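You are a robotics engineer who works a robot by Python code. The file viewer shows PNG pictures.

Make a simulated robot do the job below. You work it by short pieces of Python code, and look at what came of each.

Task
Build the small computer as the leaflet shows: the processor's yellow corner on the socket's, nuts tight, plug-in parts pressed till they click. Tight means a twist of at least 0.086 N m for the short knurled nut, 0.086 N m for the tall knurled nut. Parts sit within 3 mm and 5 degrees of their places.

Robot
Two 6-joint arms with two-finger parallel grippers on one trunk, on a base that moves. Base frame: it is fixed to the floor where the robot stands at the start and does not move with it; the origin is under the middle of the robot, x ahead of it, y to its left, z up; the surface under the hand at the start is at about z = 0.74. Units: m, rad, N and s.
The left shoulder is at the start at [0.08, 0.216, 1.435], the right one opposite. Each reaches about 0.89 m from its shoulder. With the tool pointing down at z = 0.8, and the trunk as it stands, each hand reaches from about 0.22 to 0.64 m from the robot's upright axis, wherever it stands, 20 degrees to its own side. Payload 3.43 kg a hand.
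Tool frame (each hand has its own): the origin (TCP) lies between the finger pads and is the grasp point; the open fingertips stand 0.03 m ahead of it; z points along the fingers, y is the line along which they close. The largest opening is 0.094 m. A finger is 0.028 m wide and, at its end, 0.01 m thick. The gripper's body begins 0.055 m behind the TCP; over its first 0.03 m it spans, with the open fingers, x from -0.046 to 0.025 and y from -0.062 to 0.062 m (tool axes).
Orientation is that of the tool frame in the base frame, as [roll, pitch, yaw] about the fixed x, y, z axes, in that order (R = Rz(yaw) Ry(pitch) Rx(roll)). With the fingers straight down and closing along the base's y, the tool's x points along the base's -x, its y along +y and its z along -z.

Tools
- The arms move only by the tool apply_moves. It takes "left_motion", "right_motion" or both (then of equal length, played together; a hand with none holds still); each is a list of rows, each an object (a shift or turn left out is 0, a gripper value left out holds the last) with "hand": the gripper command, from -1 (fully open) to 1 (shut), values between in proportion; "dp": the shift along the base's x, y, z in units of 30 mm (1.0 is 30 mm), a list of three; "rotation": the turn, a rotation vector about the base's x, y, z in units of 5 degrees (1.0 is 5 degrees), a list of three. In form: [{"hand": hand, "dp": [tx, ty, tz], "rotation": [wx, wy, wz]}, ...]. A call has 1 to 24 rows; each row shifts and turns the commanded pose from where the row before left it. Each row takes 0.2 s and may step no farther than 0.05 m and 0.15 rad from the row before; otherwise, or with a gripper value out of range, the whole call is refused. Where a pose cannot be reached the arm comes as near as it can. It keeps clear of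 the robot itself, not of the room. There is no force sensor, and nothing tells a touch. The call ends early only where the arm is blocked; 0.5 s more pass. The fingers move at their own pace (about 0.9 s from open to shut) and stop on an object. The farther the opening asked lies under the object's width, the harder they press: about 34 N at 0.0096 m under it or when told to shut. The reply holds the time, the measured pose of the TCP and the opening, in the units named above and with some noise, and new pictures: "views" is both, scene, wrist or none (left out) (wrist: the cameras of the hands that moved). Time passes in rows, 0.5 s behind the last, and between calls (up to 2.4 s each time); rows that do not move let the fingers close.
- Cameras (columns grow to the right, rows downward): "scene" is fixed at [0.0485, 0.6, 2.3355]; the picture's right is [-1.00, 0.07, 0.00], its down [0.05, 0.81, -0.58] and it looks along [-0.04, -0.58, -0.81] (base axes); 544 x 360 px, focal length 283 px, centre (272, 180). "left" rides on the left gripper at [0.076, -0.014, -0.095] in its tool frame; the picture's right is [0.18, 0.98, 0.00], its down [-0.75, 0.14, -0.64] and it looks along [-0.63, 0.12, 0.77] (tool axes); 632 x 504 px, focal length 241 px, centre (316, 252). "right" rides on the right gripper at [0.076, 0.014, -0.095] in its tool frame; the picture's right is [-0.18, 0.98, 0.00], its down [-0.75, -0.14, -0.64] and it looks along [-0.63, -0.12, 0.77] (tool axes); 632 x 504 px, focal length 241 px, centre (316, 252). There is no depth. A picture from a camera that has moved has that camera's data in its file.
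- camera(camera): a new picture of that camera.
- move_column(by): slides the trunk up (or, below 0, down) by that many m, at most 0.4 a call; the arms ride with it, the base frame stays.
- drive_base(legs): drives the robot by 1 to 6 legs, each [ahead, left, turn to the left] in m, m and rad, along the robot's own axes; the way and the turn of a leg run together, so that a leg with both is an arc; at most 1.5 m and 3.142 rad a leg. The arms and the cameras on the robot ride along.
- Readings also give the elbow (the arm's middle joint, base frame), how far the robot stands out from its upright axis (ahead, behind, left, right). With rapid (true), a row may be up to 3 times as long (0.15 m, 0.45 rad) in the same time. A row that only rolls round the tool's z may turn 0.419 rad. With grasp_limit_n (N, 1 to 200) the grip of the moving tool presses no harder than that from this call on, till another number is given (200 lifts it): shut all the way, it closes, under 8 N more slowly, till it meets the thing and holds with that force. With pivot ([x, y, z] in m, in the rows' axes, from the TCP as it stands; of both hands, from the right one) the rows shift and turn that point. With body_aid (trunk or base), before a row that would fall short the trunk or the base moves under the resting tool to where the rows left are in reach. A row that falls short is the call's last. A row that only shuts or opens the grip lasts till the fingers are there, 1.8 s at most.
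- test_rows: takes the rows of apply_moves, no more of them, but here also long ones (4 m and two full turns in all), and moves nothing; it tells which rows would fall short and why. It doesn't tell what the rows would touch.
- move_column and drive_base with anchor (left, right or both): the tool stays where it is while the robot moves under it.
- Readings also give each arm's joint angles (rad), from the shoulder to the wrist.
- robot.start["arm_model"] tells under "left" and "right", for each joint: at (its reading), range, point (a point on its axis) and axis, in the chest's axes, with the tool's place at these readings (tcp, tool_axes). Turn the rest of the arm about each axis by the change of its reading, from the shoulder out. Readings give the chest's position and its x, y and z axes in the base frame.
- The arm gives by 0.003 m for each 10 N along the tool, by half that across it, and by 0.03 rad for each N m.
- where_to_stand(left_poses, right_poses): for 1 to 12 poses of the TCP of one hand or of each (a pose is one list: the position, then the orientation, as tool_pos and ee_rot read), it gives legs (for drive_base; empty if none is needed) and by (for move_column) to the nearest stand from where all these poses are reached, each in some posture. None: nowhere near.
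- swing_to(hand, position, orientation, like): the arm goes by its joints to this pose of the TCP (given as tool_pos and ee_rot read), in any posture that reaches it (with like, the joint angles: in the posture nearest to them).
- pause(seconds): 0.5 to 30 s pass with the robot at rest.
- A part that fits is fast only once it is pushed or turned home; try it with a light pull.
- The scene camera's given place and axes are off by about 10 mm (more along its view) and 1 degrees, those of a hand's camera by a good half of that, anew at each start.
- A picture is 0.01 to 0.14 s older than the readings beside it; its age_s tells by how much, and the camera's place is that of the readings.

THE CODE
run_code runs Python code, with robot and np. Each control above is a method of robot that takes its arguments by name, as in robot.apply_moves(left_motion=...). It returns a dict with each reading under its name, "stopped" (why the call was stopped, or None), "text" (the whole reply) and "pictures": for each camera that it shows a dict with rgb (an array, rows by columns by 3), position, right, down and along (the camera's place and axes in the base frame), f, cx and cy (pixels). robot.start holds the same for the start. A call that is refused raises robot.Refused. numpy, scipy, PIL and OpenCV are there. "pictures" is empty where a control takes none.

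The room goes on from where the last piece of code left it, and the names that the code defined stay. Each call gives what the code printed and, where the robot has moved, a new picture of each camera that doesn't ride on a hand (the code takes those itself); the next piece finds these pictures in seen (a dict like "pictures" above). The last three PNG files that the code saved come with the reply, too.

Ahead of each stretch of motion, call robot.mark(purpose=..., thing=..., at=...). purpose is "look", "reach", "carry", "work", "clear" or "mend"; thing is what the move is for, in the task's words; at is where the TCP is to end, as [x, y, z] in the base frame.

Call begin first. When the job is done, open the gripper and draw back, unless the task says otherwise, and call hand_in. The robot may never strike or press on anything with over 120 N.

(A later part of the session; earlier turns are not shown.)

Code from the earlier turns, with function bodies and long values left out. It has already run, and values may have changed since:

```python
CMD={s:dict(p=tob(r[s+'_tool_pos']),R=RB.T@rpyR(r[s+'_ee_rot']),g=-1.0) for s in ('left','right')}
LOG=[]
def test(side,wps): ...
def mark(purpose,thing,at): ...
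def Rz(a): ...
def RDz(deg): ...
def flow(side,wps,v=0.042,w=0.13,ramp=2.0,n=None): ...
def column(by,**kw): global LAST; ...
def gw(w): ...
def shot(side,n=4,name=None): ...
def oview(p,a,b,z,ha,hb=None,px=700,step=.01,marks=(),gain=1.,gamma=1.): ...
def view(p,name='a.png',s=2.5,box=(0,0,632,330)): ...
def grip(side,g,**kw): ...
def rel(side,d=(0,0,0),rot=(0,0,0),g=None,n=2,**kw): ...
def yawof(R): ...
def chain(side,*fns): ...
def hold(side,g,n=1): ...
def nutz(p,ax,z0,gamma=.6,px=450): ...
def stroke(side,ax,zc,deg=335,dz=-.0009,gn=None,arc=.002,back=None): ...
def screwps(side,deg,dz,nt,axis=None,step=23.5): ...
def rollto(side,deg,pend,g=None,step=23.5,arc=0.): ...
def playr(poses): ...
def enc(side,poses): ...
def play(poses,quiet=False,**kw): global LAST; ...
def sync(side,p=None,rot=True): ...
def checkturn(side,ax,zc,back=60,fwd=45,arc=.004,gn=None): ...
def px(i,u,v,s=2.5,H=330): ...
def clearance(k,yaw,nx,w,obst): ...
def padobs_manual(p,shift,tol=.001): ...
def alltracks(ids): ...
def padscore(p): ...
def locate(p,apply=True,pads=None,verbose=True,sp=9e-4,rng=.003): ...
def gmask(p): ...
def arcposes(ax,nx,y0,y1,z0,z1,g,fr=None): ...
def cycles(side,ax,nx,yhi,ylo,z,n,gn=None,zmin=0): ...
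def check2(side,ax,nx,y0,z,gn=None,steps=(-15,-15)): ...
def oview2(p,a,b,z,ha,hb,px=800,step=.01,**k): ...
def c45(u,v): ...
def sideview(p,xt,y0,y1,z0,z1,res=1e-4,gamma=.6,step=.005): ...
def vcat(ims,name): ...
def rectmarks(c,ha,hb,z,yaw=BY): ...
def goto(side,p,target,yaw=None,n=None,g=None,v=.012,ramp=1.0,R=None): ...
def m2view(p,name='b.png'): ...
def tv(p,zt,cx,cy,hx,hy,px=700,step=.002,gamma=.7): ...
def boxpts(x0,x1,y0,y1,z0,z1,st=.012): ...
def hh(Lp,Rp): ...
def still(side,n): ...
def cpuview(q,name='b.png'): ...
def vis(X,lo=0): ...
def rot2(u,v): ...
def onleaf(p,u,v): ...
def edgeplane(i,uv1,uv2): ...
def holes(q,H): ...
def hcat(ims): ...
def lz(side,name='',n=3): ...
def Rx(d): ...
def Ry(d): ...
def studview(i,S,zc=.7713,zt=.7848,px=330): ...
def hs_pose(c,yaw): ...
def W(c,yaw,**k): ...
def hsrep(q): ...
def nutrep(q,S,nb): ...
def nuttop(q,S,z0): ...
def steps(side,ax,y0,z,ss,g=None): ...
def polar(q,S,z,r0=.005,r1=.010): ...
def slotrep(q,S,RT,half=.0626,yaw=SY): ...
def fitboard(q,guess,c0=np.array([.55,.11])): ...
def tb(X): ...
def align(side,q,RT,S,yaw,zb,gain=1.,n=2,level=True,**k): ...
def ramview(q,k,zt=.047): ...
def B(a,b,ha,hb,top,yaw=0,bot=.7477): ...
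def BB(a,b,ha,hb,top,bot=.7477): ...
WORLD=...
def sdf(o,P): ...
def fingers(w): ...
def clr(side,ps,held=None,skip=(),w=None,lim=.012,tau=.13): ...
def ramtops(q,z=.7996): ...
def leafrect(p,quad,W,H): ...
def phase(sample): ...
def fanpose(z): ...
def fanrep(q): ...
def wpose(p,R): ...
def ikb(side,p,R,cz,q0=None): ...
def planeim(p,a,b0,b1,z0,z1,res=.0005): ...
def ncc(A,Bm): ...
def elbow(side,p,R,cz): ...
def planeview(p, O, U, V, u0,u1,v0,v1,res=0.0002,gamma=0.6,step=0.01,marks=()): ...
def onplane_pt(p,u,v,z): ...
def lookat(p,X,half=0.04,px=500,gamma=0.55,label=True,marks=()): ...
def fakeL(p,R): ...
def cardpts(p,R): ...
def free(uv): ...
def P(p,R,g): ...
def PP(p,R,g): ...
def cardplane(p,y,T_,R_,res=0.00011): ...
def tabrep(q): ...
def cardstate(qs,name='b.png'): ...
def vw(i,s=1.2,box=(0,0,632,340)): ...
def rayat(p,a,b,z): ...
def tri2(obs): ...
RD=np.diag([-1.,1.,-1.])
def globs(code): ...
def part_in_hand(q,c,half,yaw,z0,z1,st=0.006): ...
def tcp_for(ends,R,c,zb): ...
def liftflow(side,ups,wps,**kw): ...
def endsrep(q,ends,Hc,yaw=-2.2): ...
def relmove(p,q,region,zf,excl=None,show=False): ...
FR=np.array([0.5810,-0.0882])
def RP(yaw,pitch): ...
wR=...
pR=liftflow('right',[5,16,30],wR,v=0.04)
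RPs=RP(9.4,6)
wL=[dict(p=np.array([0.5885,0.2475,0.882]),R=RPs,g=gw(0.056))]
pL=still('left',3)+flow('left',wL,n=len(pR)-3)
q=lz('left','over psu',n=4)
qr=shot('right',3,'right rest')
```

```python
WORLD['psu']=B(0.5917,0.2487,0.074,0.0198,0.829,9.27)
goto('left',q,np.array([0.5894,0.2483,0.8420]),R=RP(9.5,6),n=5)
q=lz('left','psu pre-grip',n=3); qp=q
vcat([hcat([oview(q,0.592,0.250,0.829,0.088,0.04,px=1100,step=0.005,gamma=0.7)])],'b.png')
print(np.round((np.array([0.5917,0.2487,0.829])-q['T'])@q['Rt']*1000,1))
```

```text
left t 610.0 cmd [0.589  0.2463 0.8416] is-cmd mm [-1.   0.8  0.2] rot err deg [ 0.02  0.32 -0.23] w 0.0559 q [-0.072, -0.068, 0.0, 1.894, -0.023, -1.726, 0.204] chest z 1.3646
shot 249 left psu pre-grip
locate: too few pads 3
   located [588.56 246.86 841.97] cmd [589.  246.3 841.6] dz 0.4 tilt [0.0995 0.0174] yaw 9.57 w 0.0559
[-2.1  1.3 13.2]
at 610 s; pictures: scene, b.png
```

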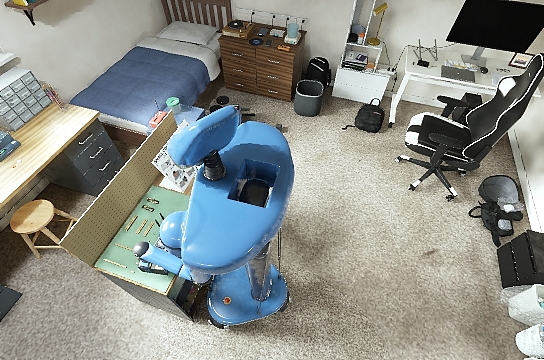

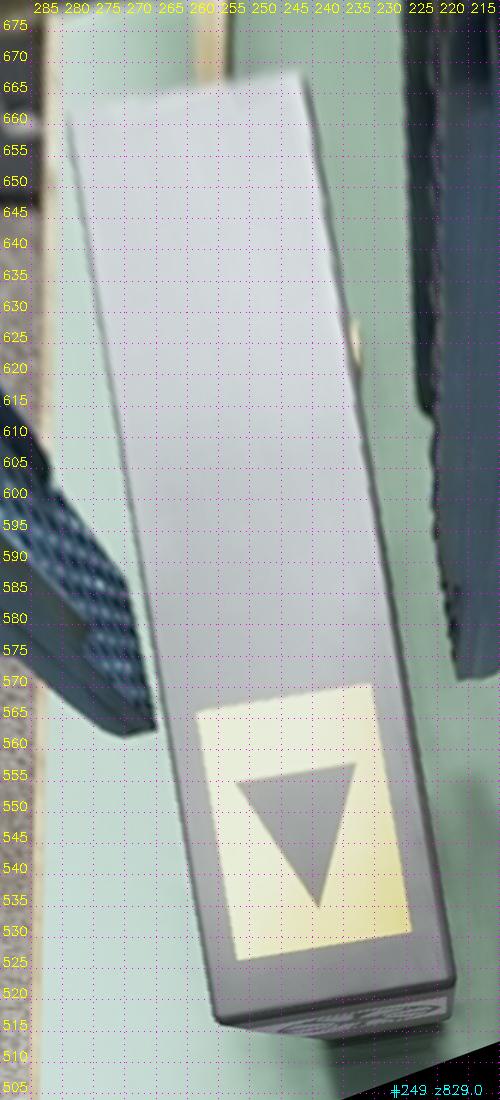

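```python
grip('left',1.0,grasp_limit_n=200)
q=lz('left','psu gripped',n=3); qd=q
vcat([hcat([oview(q,0.592,0.250,0.829,0.088,0.04,px=1100,step=0.005,gamma=0.7),oview(q,0.525,0.237,0.829,0.025,0.025,px=1100,step=0.005,gamma=0.7).resize((550,550)) ])],'b.png')
vcat([oview(q,0.52,0.237,0.7477,0.02,0.03,px=1000,step=0.005,gamma=0.5)],'a.png')
```

```text
left t 611.0 cmd [0.589  0.2463 0.8416] is-cmd mm [-1.6  1.5  1.4] rot err deg [-0.15 -0.06 -0.14] w 0.0402 q [-0.07, -0.072, 0.0, 1.897, -0.019, -1.719, 0.204] chest z 1.3666
shot 250 left psu gripped
locate: too few pads 3
   located [587.98 247.72 842.48] cmd [589.  246.3 841.6] dz 0.9 tilt [0.1063 0.0148] yaw 9.67 w 0.0402
at 611 s; pictures: scene, b.png, a.png
```

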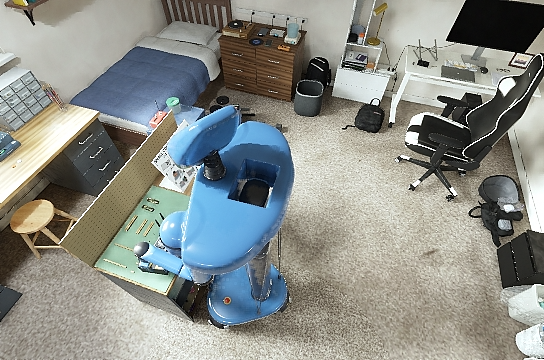

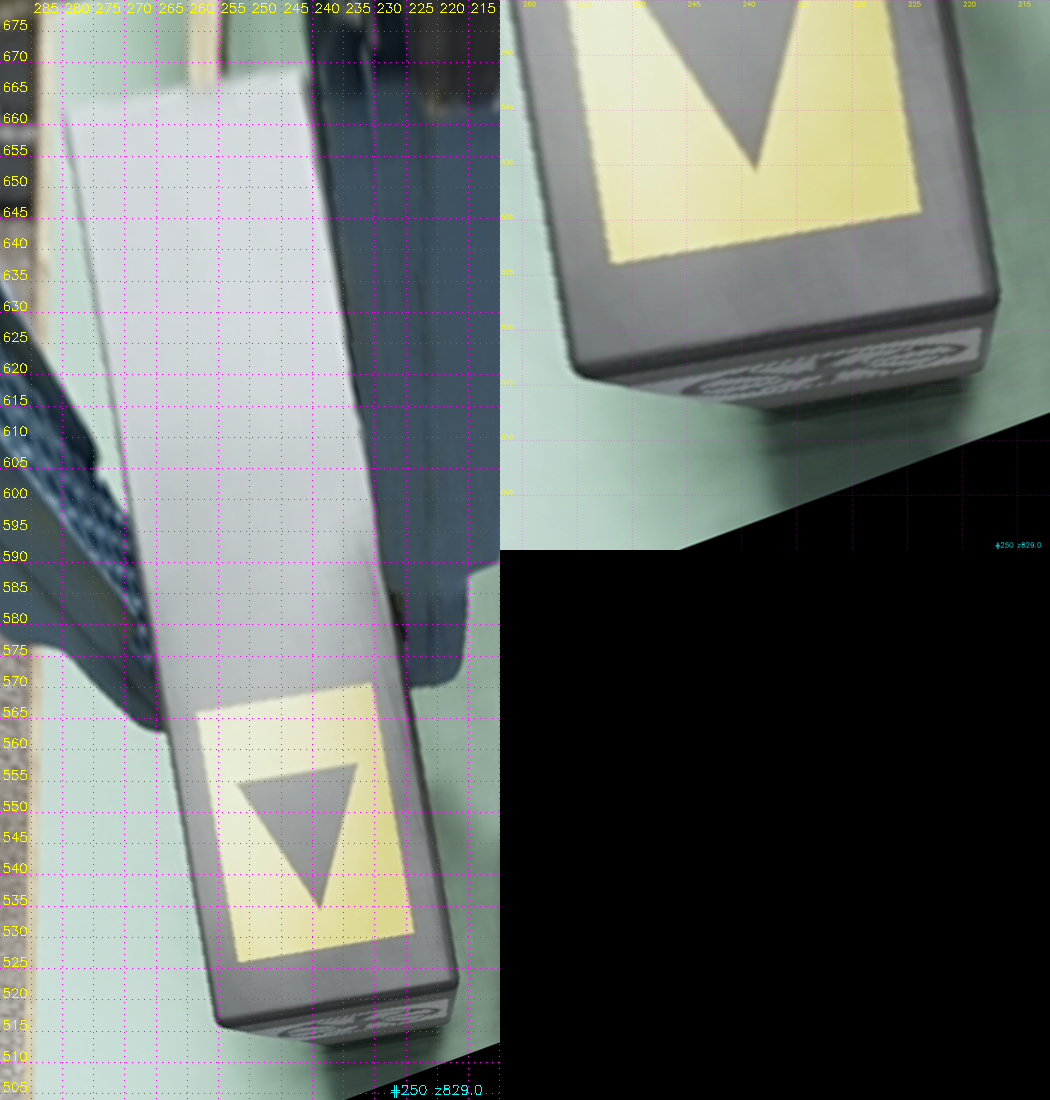

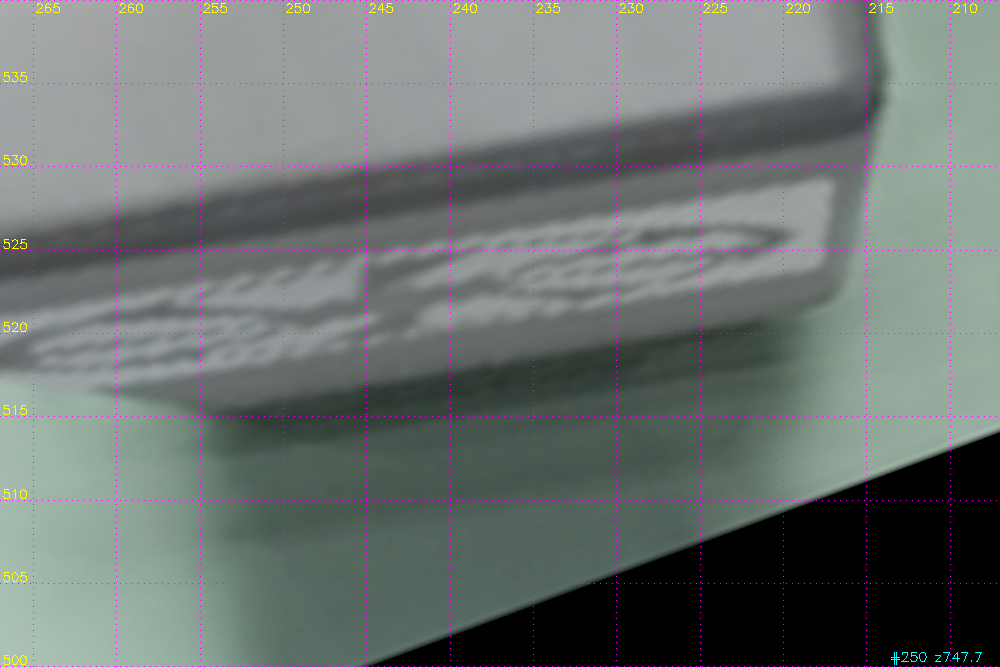

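```python
heldP,endsP=part_in_hand(qd,[0.5921,0.2484],(0.0745,0.020),9.6,0.7477,0.829,st=0.008)
print(np.round(endsP*1000,1))
WORLD.pop('psu',None)
mark('carry','power supply',[0.578,-0.088,0.848])
column(0.042)
q=lz('left','psu lifted',n=3)
vcat([hcat([tv(s,0.0055,0.0,0.0,0.085,0.028,px=1100,step=0.005) for s in (qd,q)])],'a.png')
RF=RP(-2.1,6.0)
tP=tcp_for(endsP,RF,FR,0.779); print(tP)
wL=[dict(p=np.array([0.592,0.247,0.948]),R=RP(7,6)),dict(p=np.array([0.598,0.205,0.966]),R=RP(5,6)),dict(p=np.array([0.584,-0.065,0.966]),R=RF),dict(p=np.array([tP[0]+0.0005,tP[1]-0.0012,0.95]),R=RF),dict(p=tP+[0.0005,-0.0012,0.001],R=RF)]
print(test('left',wL))
pL=flow('left',wL,v=0.033)
clr('left',pL,held=heldP,lim=0.03); print(hh(pL,still('right',len(pL))))
```

```text
[[ 80.1   0.3  86.7]
 [-68.1   0.2 102.7]
 [ 71.4   0.1   5.9]
 [-76.8  -0.   21.8]]
left t 612.2 cmd [0.589  0.2463 0.8836] is-cmd mm [0.4 1.8 0.5] rot err deg [-0.06  0.06 -0.22] w 0.0402 q [-0.072, -0.07, 0.0, 1.897, -0.021, -1.723, 0.204] chest z 1.4081
right t 612.2 cmd [ 0.54   -0.3098  0.939 ] is-cmd mm [-2.3  2.3 -1. ] rot err deg [ 0.    0.23 -0.26] w 0.0398 q [0.501, -0.115, 0.0, 2.117, 0.044, -1.925, -0.414] chest z 1.4081
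shot 251 left psu lifted
   located [589.29 248.08 883.22] cmd [589.  246.3 883.6] dz -0.4 tilt [0.1038 0.0167] yaw 9.59 w 0.0402
[ 0.5771 -0.0883  0.8738]
every row is in reach
None
clearance: {('port', 'held'): (np.float64(26.6), 1), ('board', 'held'): (np.float64(23.5), 1), ('gpu', 'held'): (np.float64(12.6), 4), ('drive1', 'held'): (np.float64(18.7), 13), ('drive2', 'held'): (np.float64(11.8), 14), ('drive2', 'finger'): (np.float64(16.6), 17), ('dh', 'held'): (np.float64(23.5), 17), ('frame', 'held'): (np.float64(14.7), 17)} rows 17
[429. 429. 427. 398. 367. 335. 303. 271. 239. 206. 174. 142. 112.  98.
  98. 102. 104.]
at 612 s; pictures: scene, a.png
```

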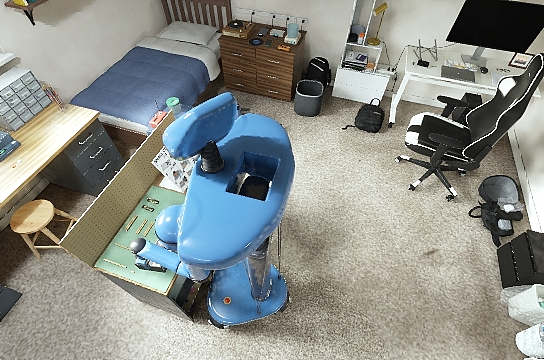

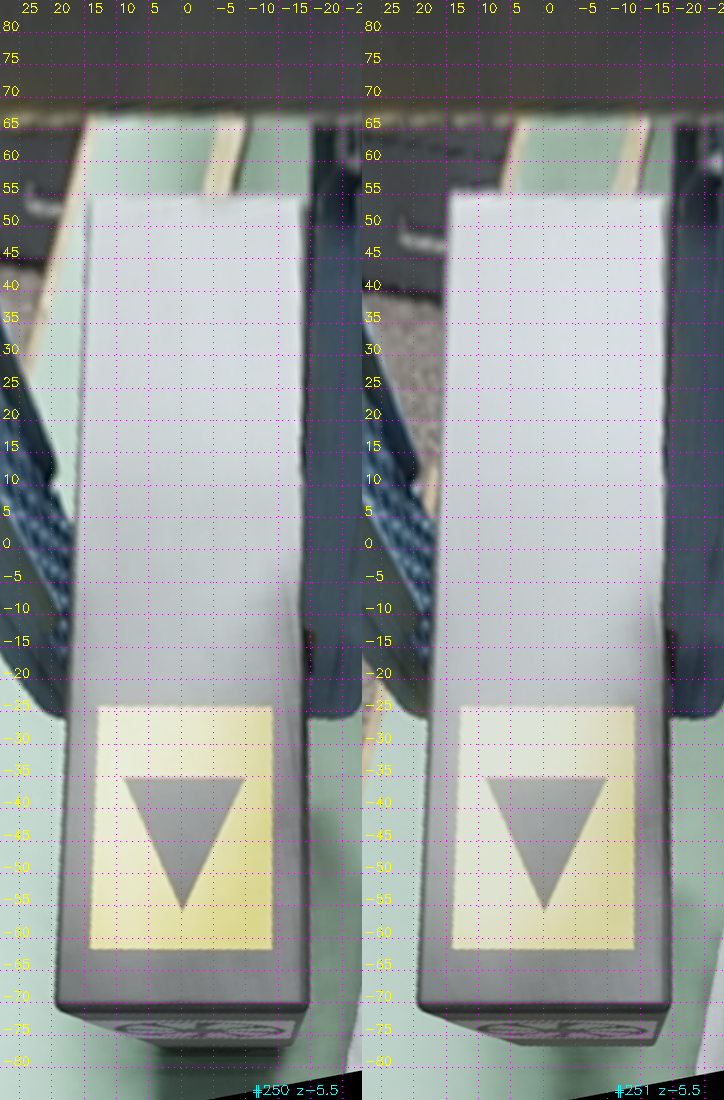

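```python
wL=[dict(p=np.array([0.593,0.248,0.955]),R=RP(7,6)),dict(p=np.array([0.599,0.218,0.970]),R=RP(5,6)),dict(p=np.array([0.583,-0.077,0.970]),R=RF),dict(p=np.array([tP[0]+0.0005,tP[1]-0.0025,0.953]),R=RF),dict(p=tP+[0.0005,-0.0015,0.001],R=RF)]
t=test('left',wL)
pL=flow('left',wL,v=0.031)
clr('left',pL,held=heldP,lim=0.03); print(len(pL),hh(pL,still('right',len(pL))).min())
play({'left':pL})
q=lz('left','psu over frame',n=4)
X=endsrep(q,endsP,FR,-2.25)
view(q,'a.png',s=2.2,box=(0,0,632,330))
qr=lz('right','psu from right',n=4)
view(qr,'b.png',s=3.5,box=(400,0,632,330))
```

```text
every row is in reach
clearance: {('port', 'held'): (np.float64(26.6), 1), ('board', 'held'): (np.float64(23.5), 1), ('gpu', 'held'): (np.float64(19.1), 4), ('drive1', 'held'): (np.float64(22.9), 12), ('drive2', 'held'): (np.float64(18.8), 15), ('drive2', 'finger'): (np.float64(17.0), 18), ('dh', 'held'): (np.float64(23.8), 18), ('frame', 'held'): (np.float64(14.7), 18)} rows 18
18 97.0
left t 616.7 cmd [ 0.5775 -0.0897  0.8749] is-cmd mm [0.1 0.7 1.8] rot err deg [-0.23  0.21 -0.41] w 0.0402 q [-0.857, 0.318, 0.0, 1.389, -0.07, -1.632, 0.777] chest z 1.406
shot 252 left psu over frame
locate: too few pads 3 [0.0003 0.0001 0.    ]
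   located [577.41 -88.41 876.26] cmd [577.5 -89.7 874.9] dz 1.4 tilt [ 0.1005 -0.0081] yaw -2.49 w 0.0402
bottom: across -0.03 / -0.84 along -0.02 z 781.95 / 780.97 | top: across -0.40 along 0.51 z 862.76
shot 253 right psu from right
locate: too few pads in view 0
   located [ 537.06 -309.78  937.06] cmd [ 540.  -309.8  939. ] dz -2.0 tilt [0.0858 0.0026] yaw -2.26 w 0.0398
at 617 s; pictures: scene, a.png, b.png
```

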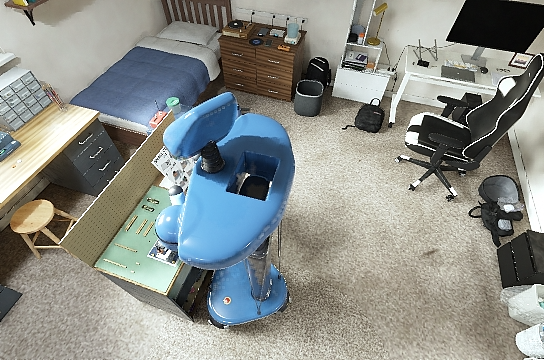

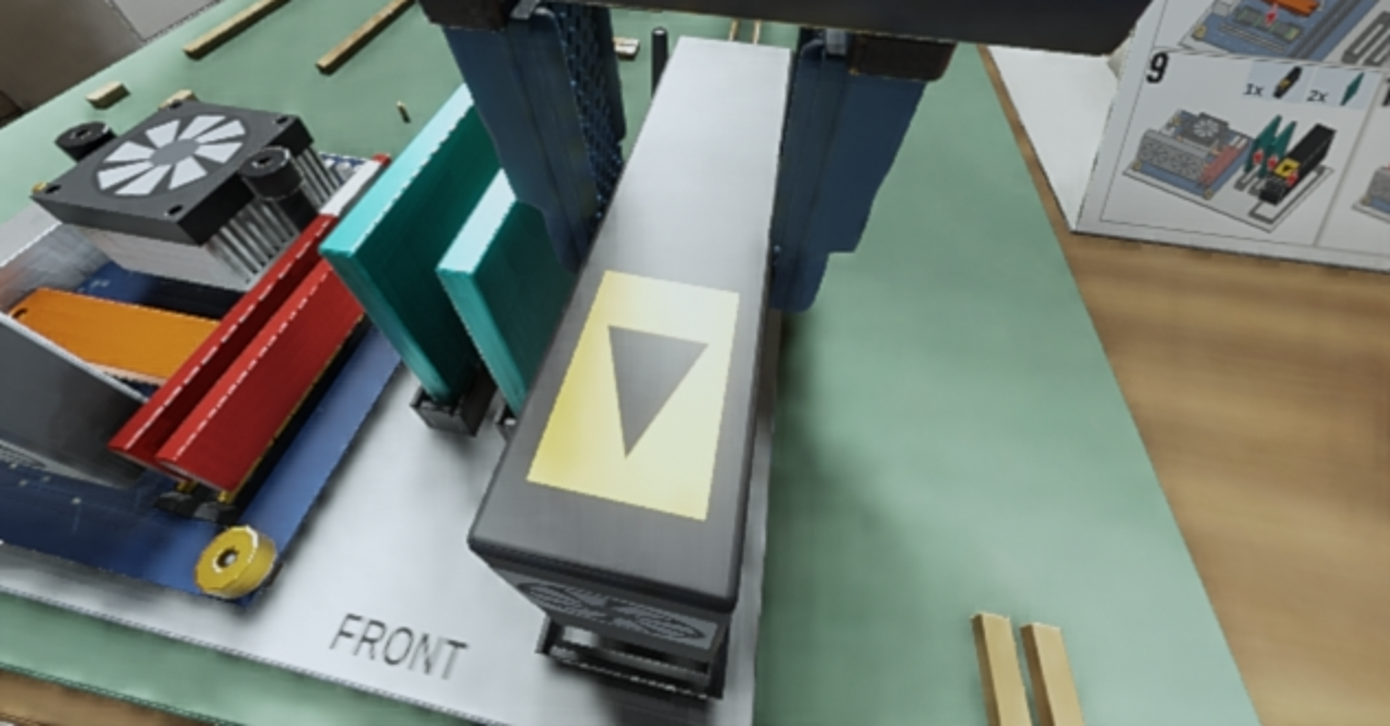

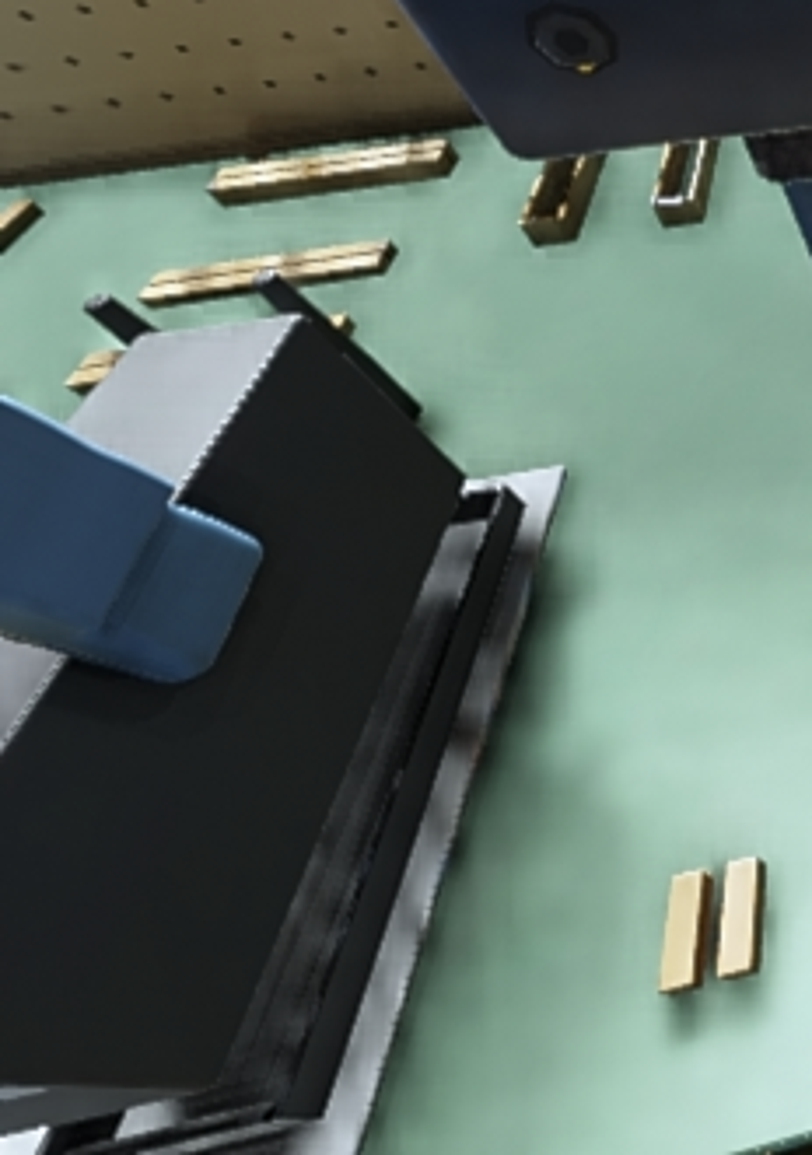

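```python
u_=np.array([np.cos(np.radians(-2.25)),np.sin(np.radians(-2.25)),0]); n_=np.array([-u_[1],u_[0],0])
def framemarks(z,hl,hw): return [np.r_[FR,z]+sa*hl*u_+sb*hw*n_ for sa in(-1,1) for sb in(-1,1)]
nn=q['Rt'][:,1]
vcat([oview(q,0.508,-0.086,0.765,0.016,0.034,px=1300,step=0.005,gamma=0.45,marks=framemarks(0.765,0.080,0.0255)+framemarks(0.765,0.0757,0.0212)),
      oview(q,0.508,-0.086,X[0,2],0.012,0.034,px=1300,step=0.005,gamma=0.45,marks=[X[0]+0.02*nn,X[0]-0.02*nn])],'a.png')
print(np.round(q['position']*1000,1))
```

```text
[495.6 -99.4 955.9]
at 617 s; pictures: a.png
```

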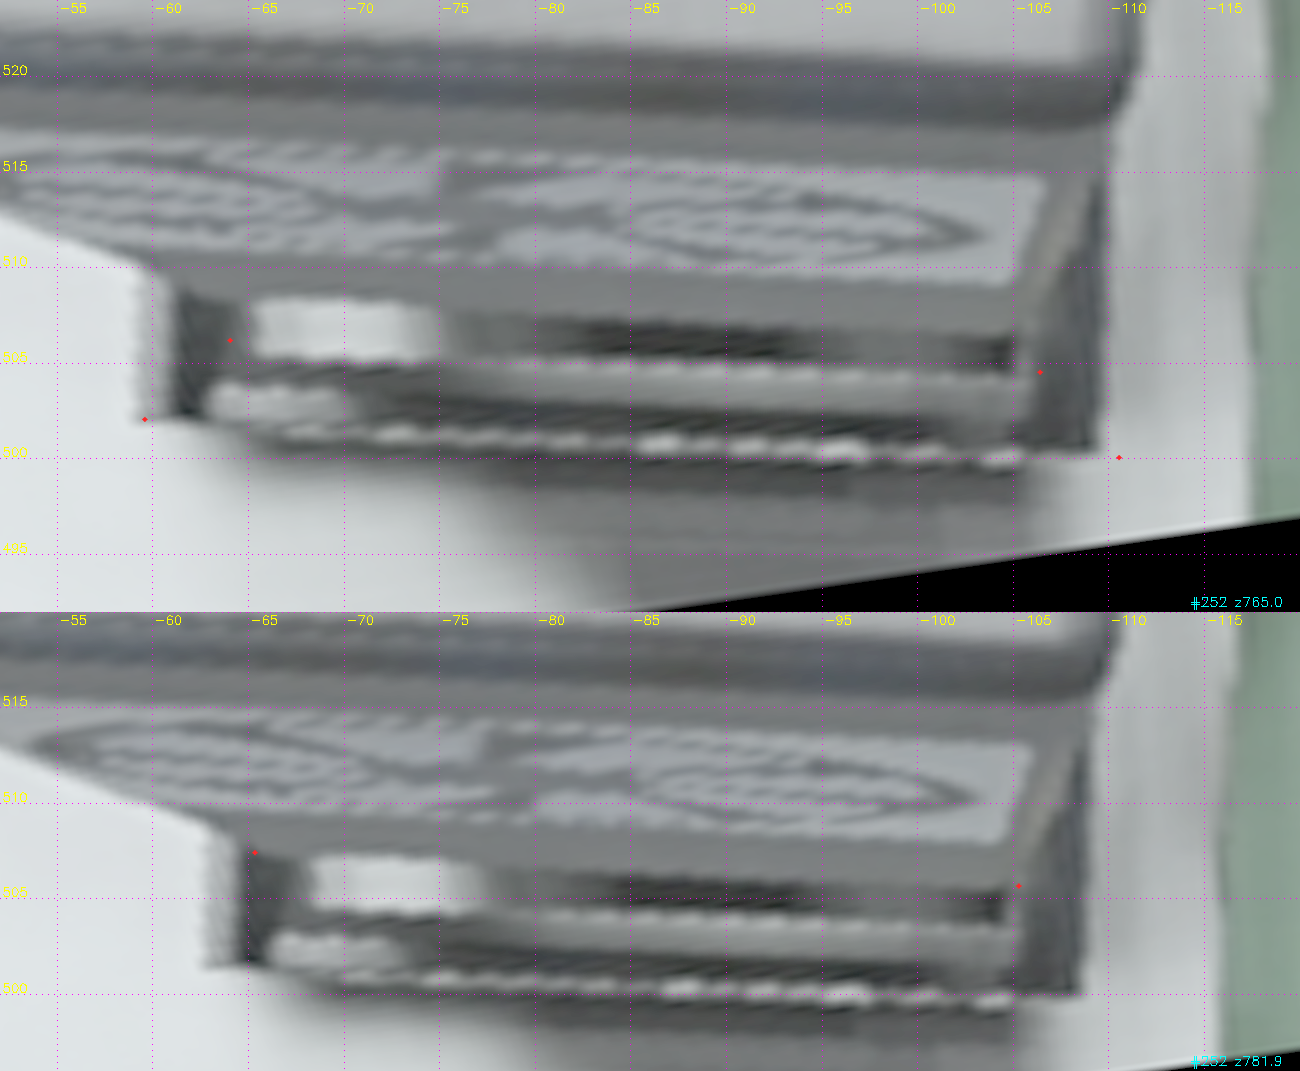

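```python
FRl=FR+np.array([0,0.0008])
c0=CMD['left']['p'].copy(); R0=CMD['left']['R'].copy(); R1=Rz(np.radians(0.3))@Ry(-0.25)@Rx(0.1)@R0
rows=[(c0+np.array(d)/1000,R1,1.0) for d in ((-0.2,0.6,-3),(-0.3,1.0,-8),(-0.3,1.0,-13),(-0.3,1.0,-17),(-0.3,1.0,-19.5))]
play({'left':rows})
q=lz('left','psu in 1',n=4); X=endsrep(q,endsP,FRl,-2.25)
qr=shot('right',3,'psu from right 2')
vcat([oview(q,0.508,-0.086,0.765,0.016,0.034,px=1300,step=0.005,gamma=0.45,marks=framemarks(0.765,0.080,0.0255))],'a.png')
view(qr,'b.png',s=3.5,box=(440,0,632,260))
```

```text
left t 618.0 cmd [ 0.5772 -0.0889  0.8554] is-cmd mm [0.1 1.8 0.2] rot err deg [-0.1   0.14 -0.21] w 0.0402 q [-0.859, 0.314, 0.0, 1.332, -0.077, -1.571, 0.791] chest z 1.406
shot 254 left psu in 1
locate: too few pads 2
   located [577.19 -86.95 855.95] cmd [577.2 -88.9 855.4] dz 0.6 tilt [ 0.1057 -0.0033] yaw -2.03 w 0.0402
bottom: across 0.42 / 0.89 along 0.21 z 761.28 / 761.06 | top: across 0.35 along 0.33 z 842.47
shot 255 right psu from right 2
at 618 s; pictures: scene, a.png, b.png
```

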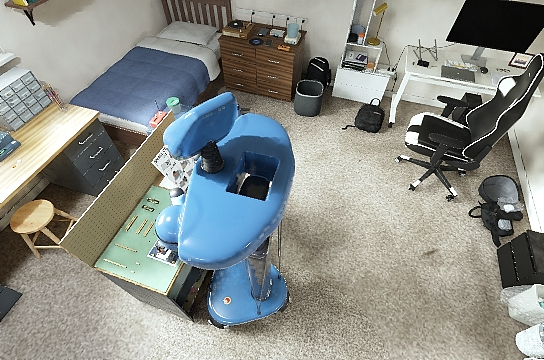

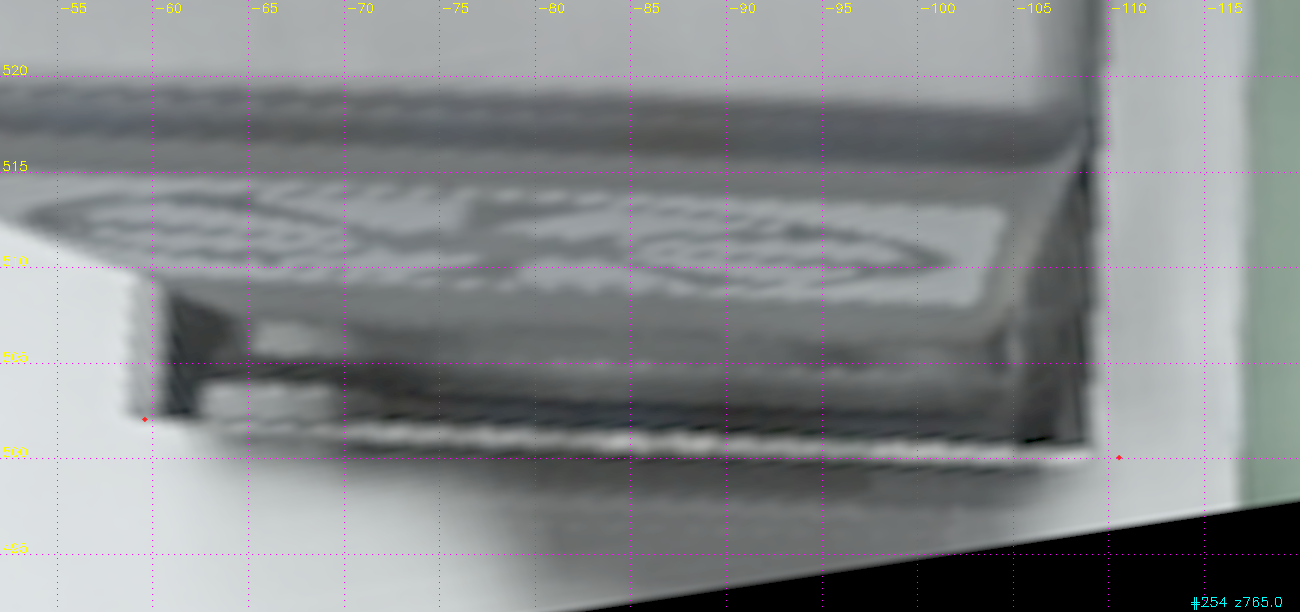

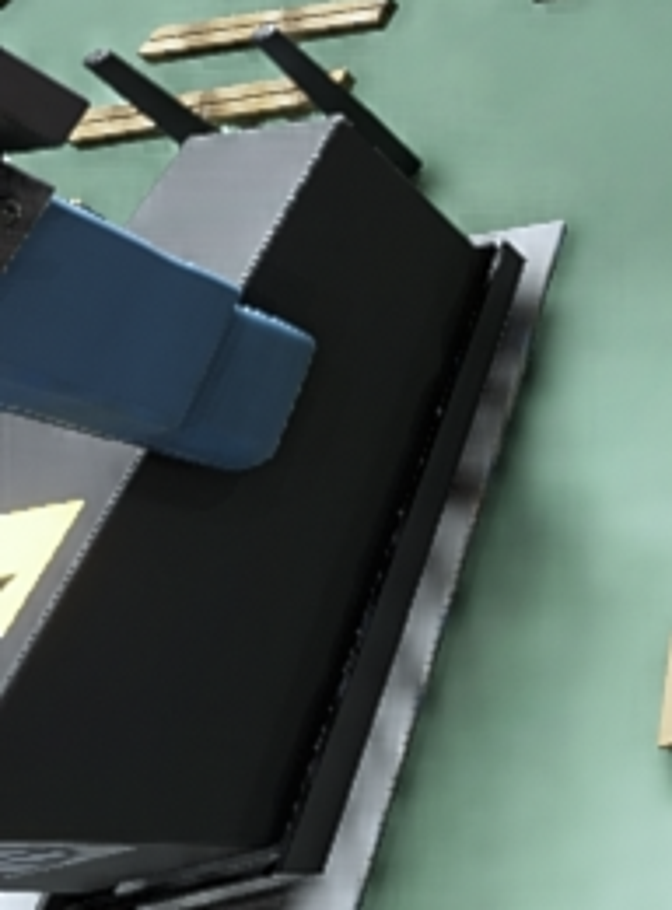

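```python
mark('work','power supply',[0.5772,-0.087,0.8476])
c0=CMD['left']['p'].copy(); R0=CMD['left']['R'].copy()
rows=[(c0+np.array(d)/1000,R0,1.0) for d in ((0,-0.1,-2.5),(0,-0.2,-6),(0,-0.2,-9),(0,-0.2,-11.5),(0,-0.2,-13.5))]
play({'left':rows})
q1=lz('left','psu pressed',n=4); X=endsrep(q1,endsP,FRl,-2.25)
qr=shot('right',3,'psu from right 3')
vcat([hcat([tv(s,0.0055,0.0,0.0,0.085,0.028,px=900,step=0.005) for s in (qd,q1)])],'a.png')
view(qr,'b.png',s=3.5,box=(440,0,632,260))
```

```text
left t 619.2 cmd [ 0.5773 -0.0892  0.8419] is-cmd mm [-1.5  1.3  5.8] rot err deg [-0.18  0.11 -0.17] w 0.0402 q [-0.859, 0.319, 0.0, 1.293, -0.075, -1.538, 0.794] chest z 1.4074
shot 256 left psu pressed
locate: too few pads 2
   located [576.21 -87.77 847.59] cmd [577.3 -89.2 841.9] dz 5.7 tilt [ 0.1069 -0.0052] yaw -1.96 w 0.0402
bottom: across -0.70 / -0.10 along -0.62 z 752.83 / 752.79 | top: across -0.54 along -0.60 z 834.11
shot 257 right psu from right 3
at 619 s; pictures: scene, a.png, b.png
```

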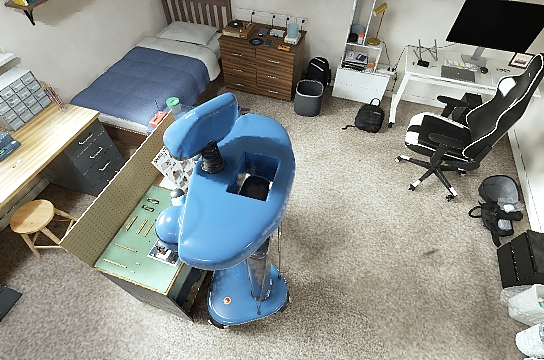

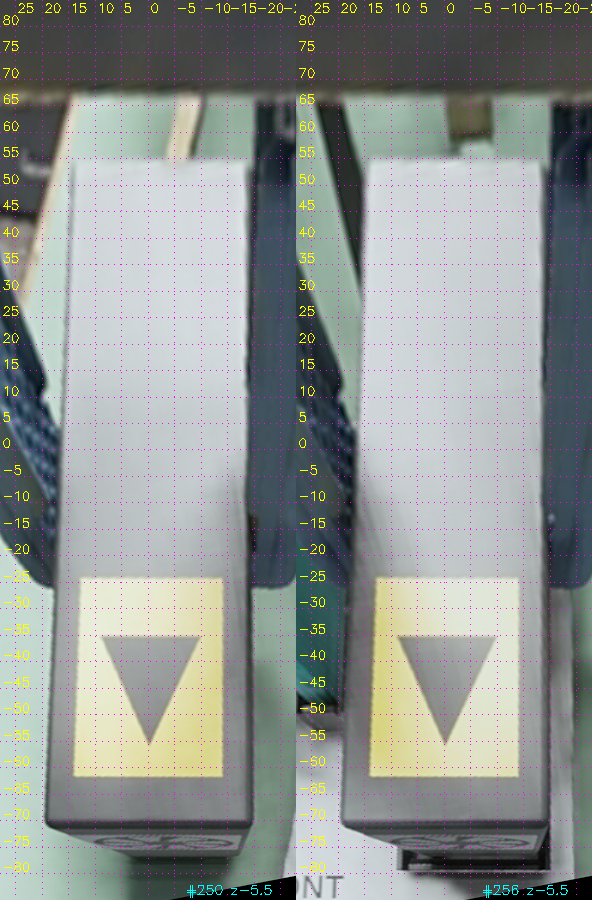

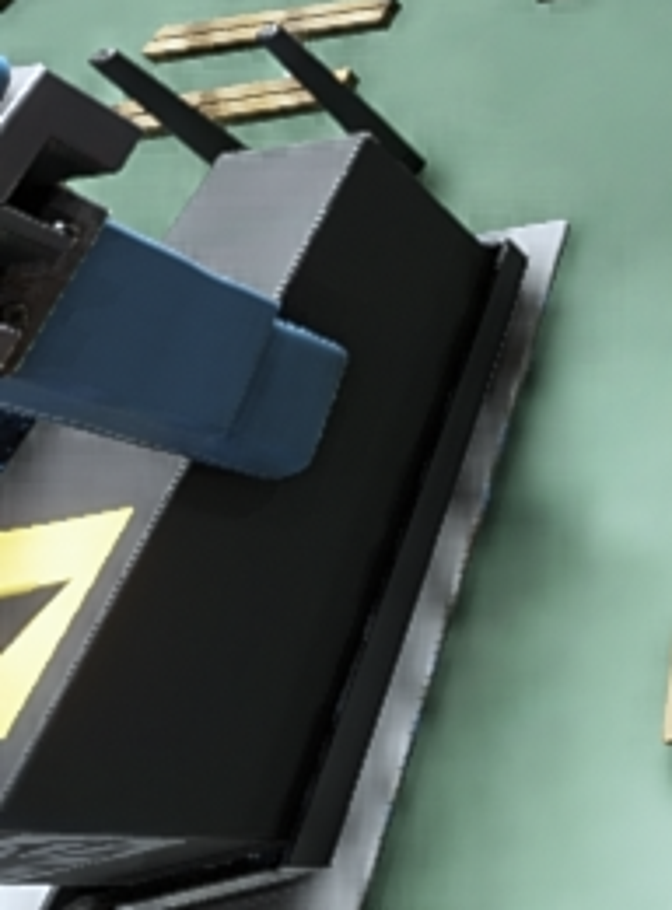

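```python
rel('left',(0,0,6.6),n=3)
q=lz('left','psu pull',n=4); X=endsrep(q,endsP,FRl,-2.25)
REG3=[(0.49,0.67,-0.05,0.15,0.78)]
EXCl=[(230,0),(230,330),(430,330),(430,0)]
relmove(q1,q,REG3,0.785,EXCl)
ims=[lookat(LOG[i],X_,half=0.045,px=500,gamma=0.55) for i,X_ in [(134,(0.718,0.002,0.785)),(162,(0.718,0.002,0.785)),(74,(0.718,0.002,0.785)),(202,(0.718,-0.05,0.785)),(82,(0.718,-0.05,0.785)),(209,(0.718,-0.025,0.785))]]
vcat([hcat(ims[:3]),hcat(ims[3:])],'a.png')
```

```text
left t 620.0 cmd [ 0.5773 -0.0892  0.8485] is-cmd mm [ 0.1  0.4 -0.2] rot err deg [-0.15  0.1  -0.16] w 0.0402 q [-0.86, 0.318, 0.0, 1.302, -0.077, -1.543, 0.794] chest z 1.4064
shot 258 left psu pull
locate: too few pads 1
   located [577.35 -88.5  848.05] cmd [577.3 -89.2 848.5] dz -0.4 tilt [ 0.1068 -0.004 ] yaw -1.98 w 0.0402
bottom: across -1.25 / -0.68 along 0.54 z 753.30 / 753.24 | top: across -1.21 along 0.57 z 834.57
moved mm [ 0.19 -0.23 -0.16] deg [ 0.21  0.16 -0.04] n 178 med res 0.19
at 620 s; pictures: scene, a.png
```

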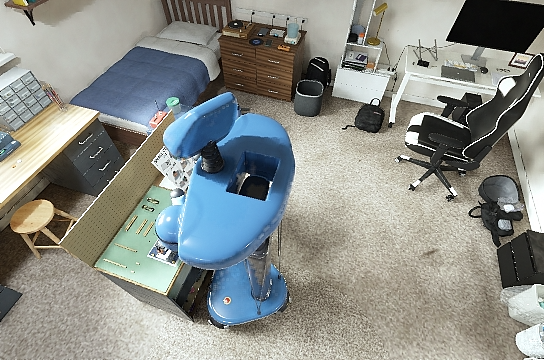

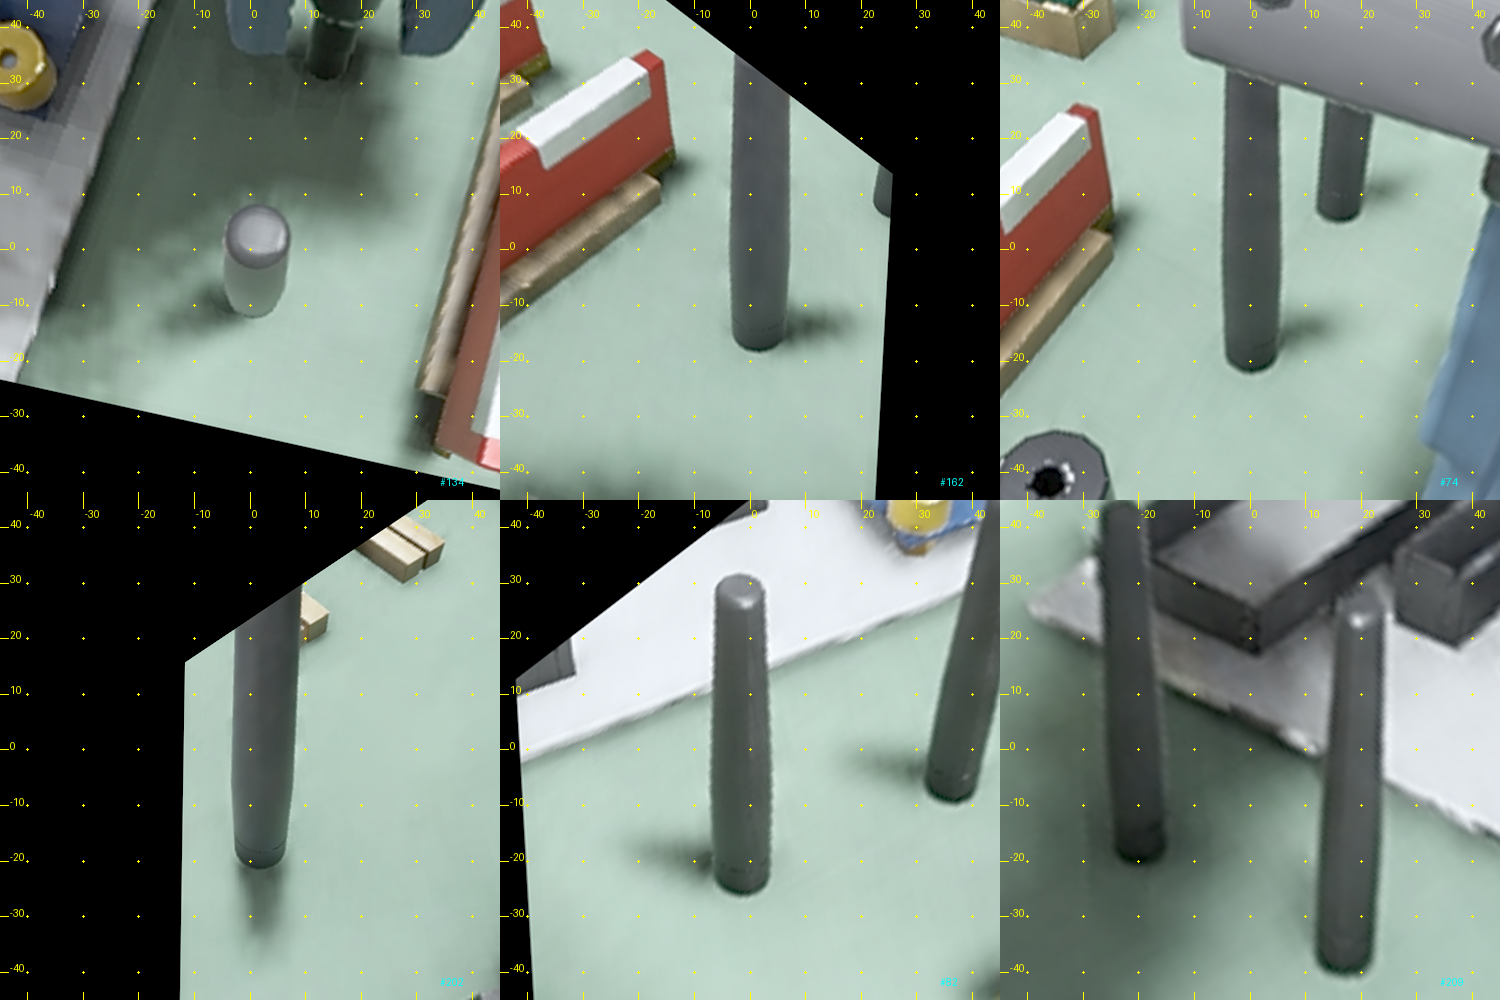

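```python
WORLD['psu']=B(FR[0],FR[1],0.0745,0.020,0.8342,-2.25)
ims=[oview(LOG[i],a,b,z,0.009,0.009,px=300,step=0.002,gamma=0.6) for (a,b,z,ids) in ((0.718,0.002,0.821,(134,133,82,209,210)),(0.718,-0.05,0.821,(82,209,210,85,248)),(0.718,0.002,0.7477,(134,162,74,82,209)),(0.718,-0.05,0.7477,(202,201,82,209,248))) for i in ids]
vcat([hcat(ims[k*5:k*5+5]) for k in range(4)],'a.png')
ims=[oview(LOG[i],a,b,z,0.007,0.007,px=300,step=0.002,gamma=0.9) for (a,b,z,ids) in ((0.562,0.182,0.797,(203,219,226,251,247)),(0.605,0.180,0.797,(203,219,226,251,247)),(0.562,0.182,0.7885,(203,219,226,251,247)),(0.605,0.180,0.7885,(203,219,226,251,247))) for i in ids]
vcat([hcat(ims[k*5:k*5+5]) for k in range(4)],'b.png')
for i in (203,219,226,251,247): print(i,np.round(LOG[i]['position']*1000,1))
```

```text
203 [634.3 186.6 951.3]
219 [548.3 192.1 982.4]
226 [548.2 192.2 950.7]
251 [511.3 219.9 962.4]
247 [510.9 221.8 961.8]
at 620 s; pictures: a.png, b.png
```

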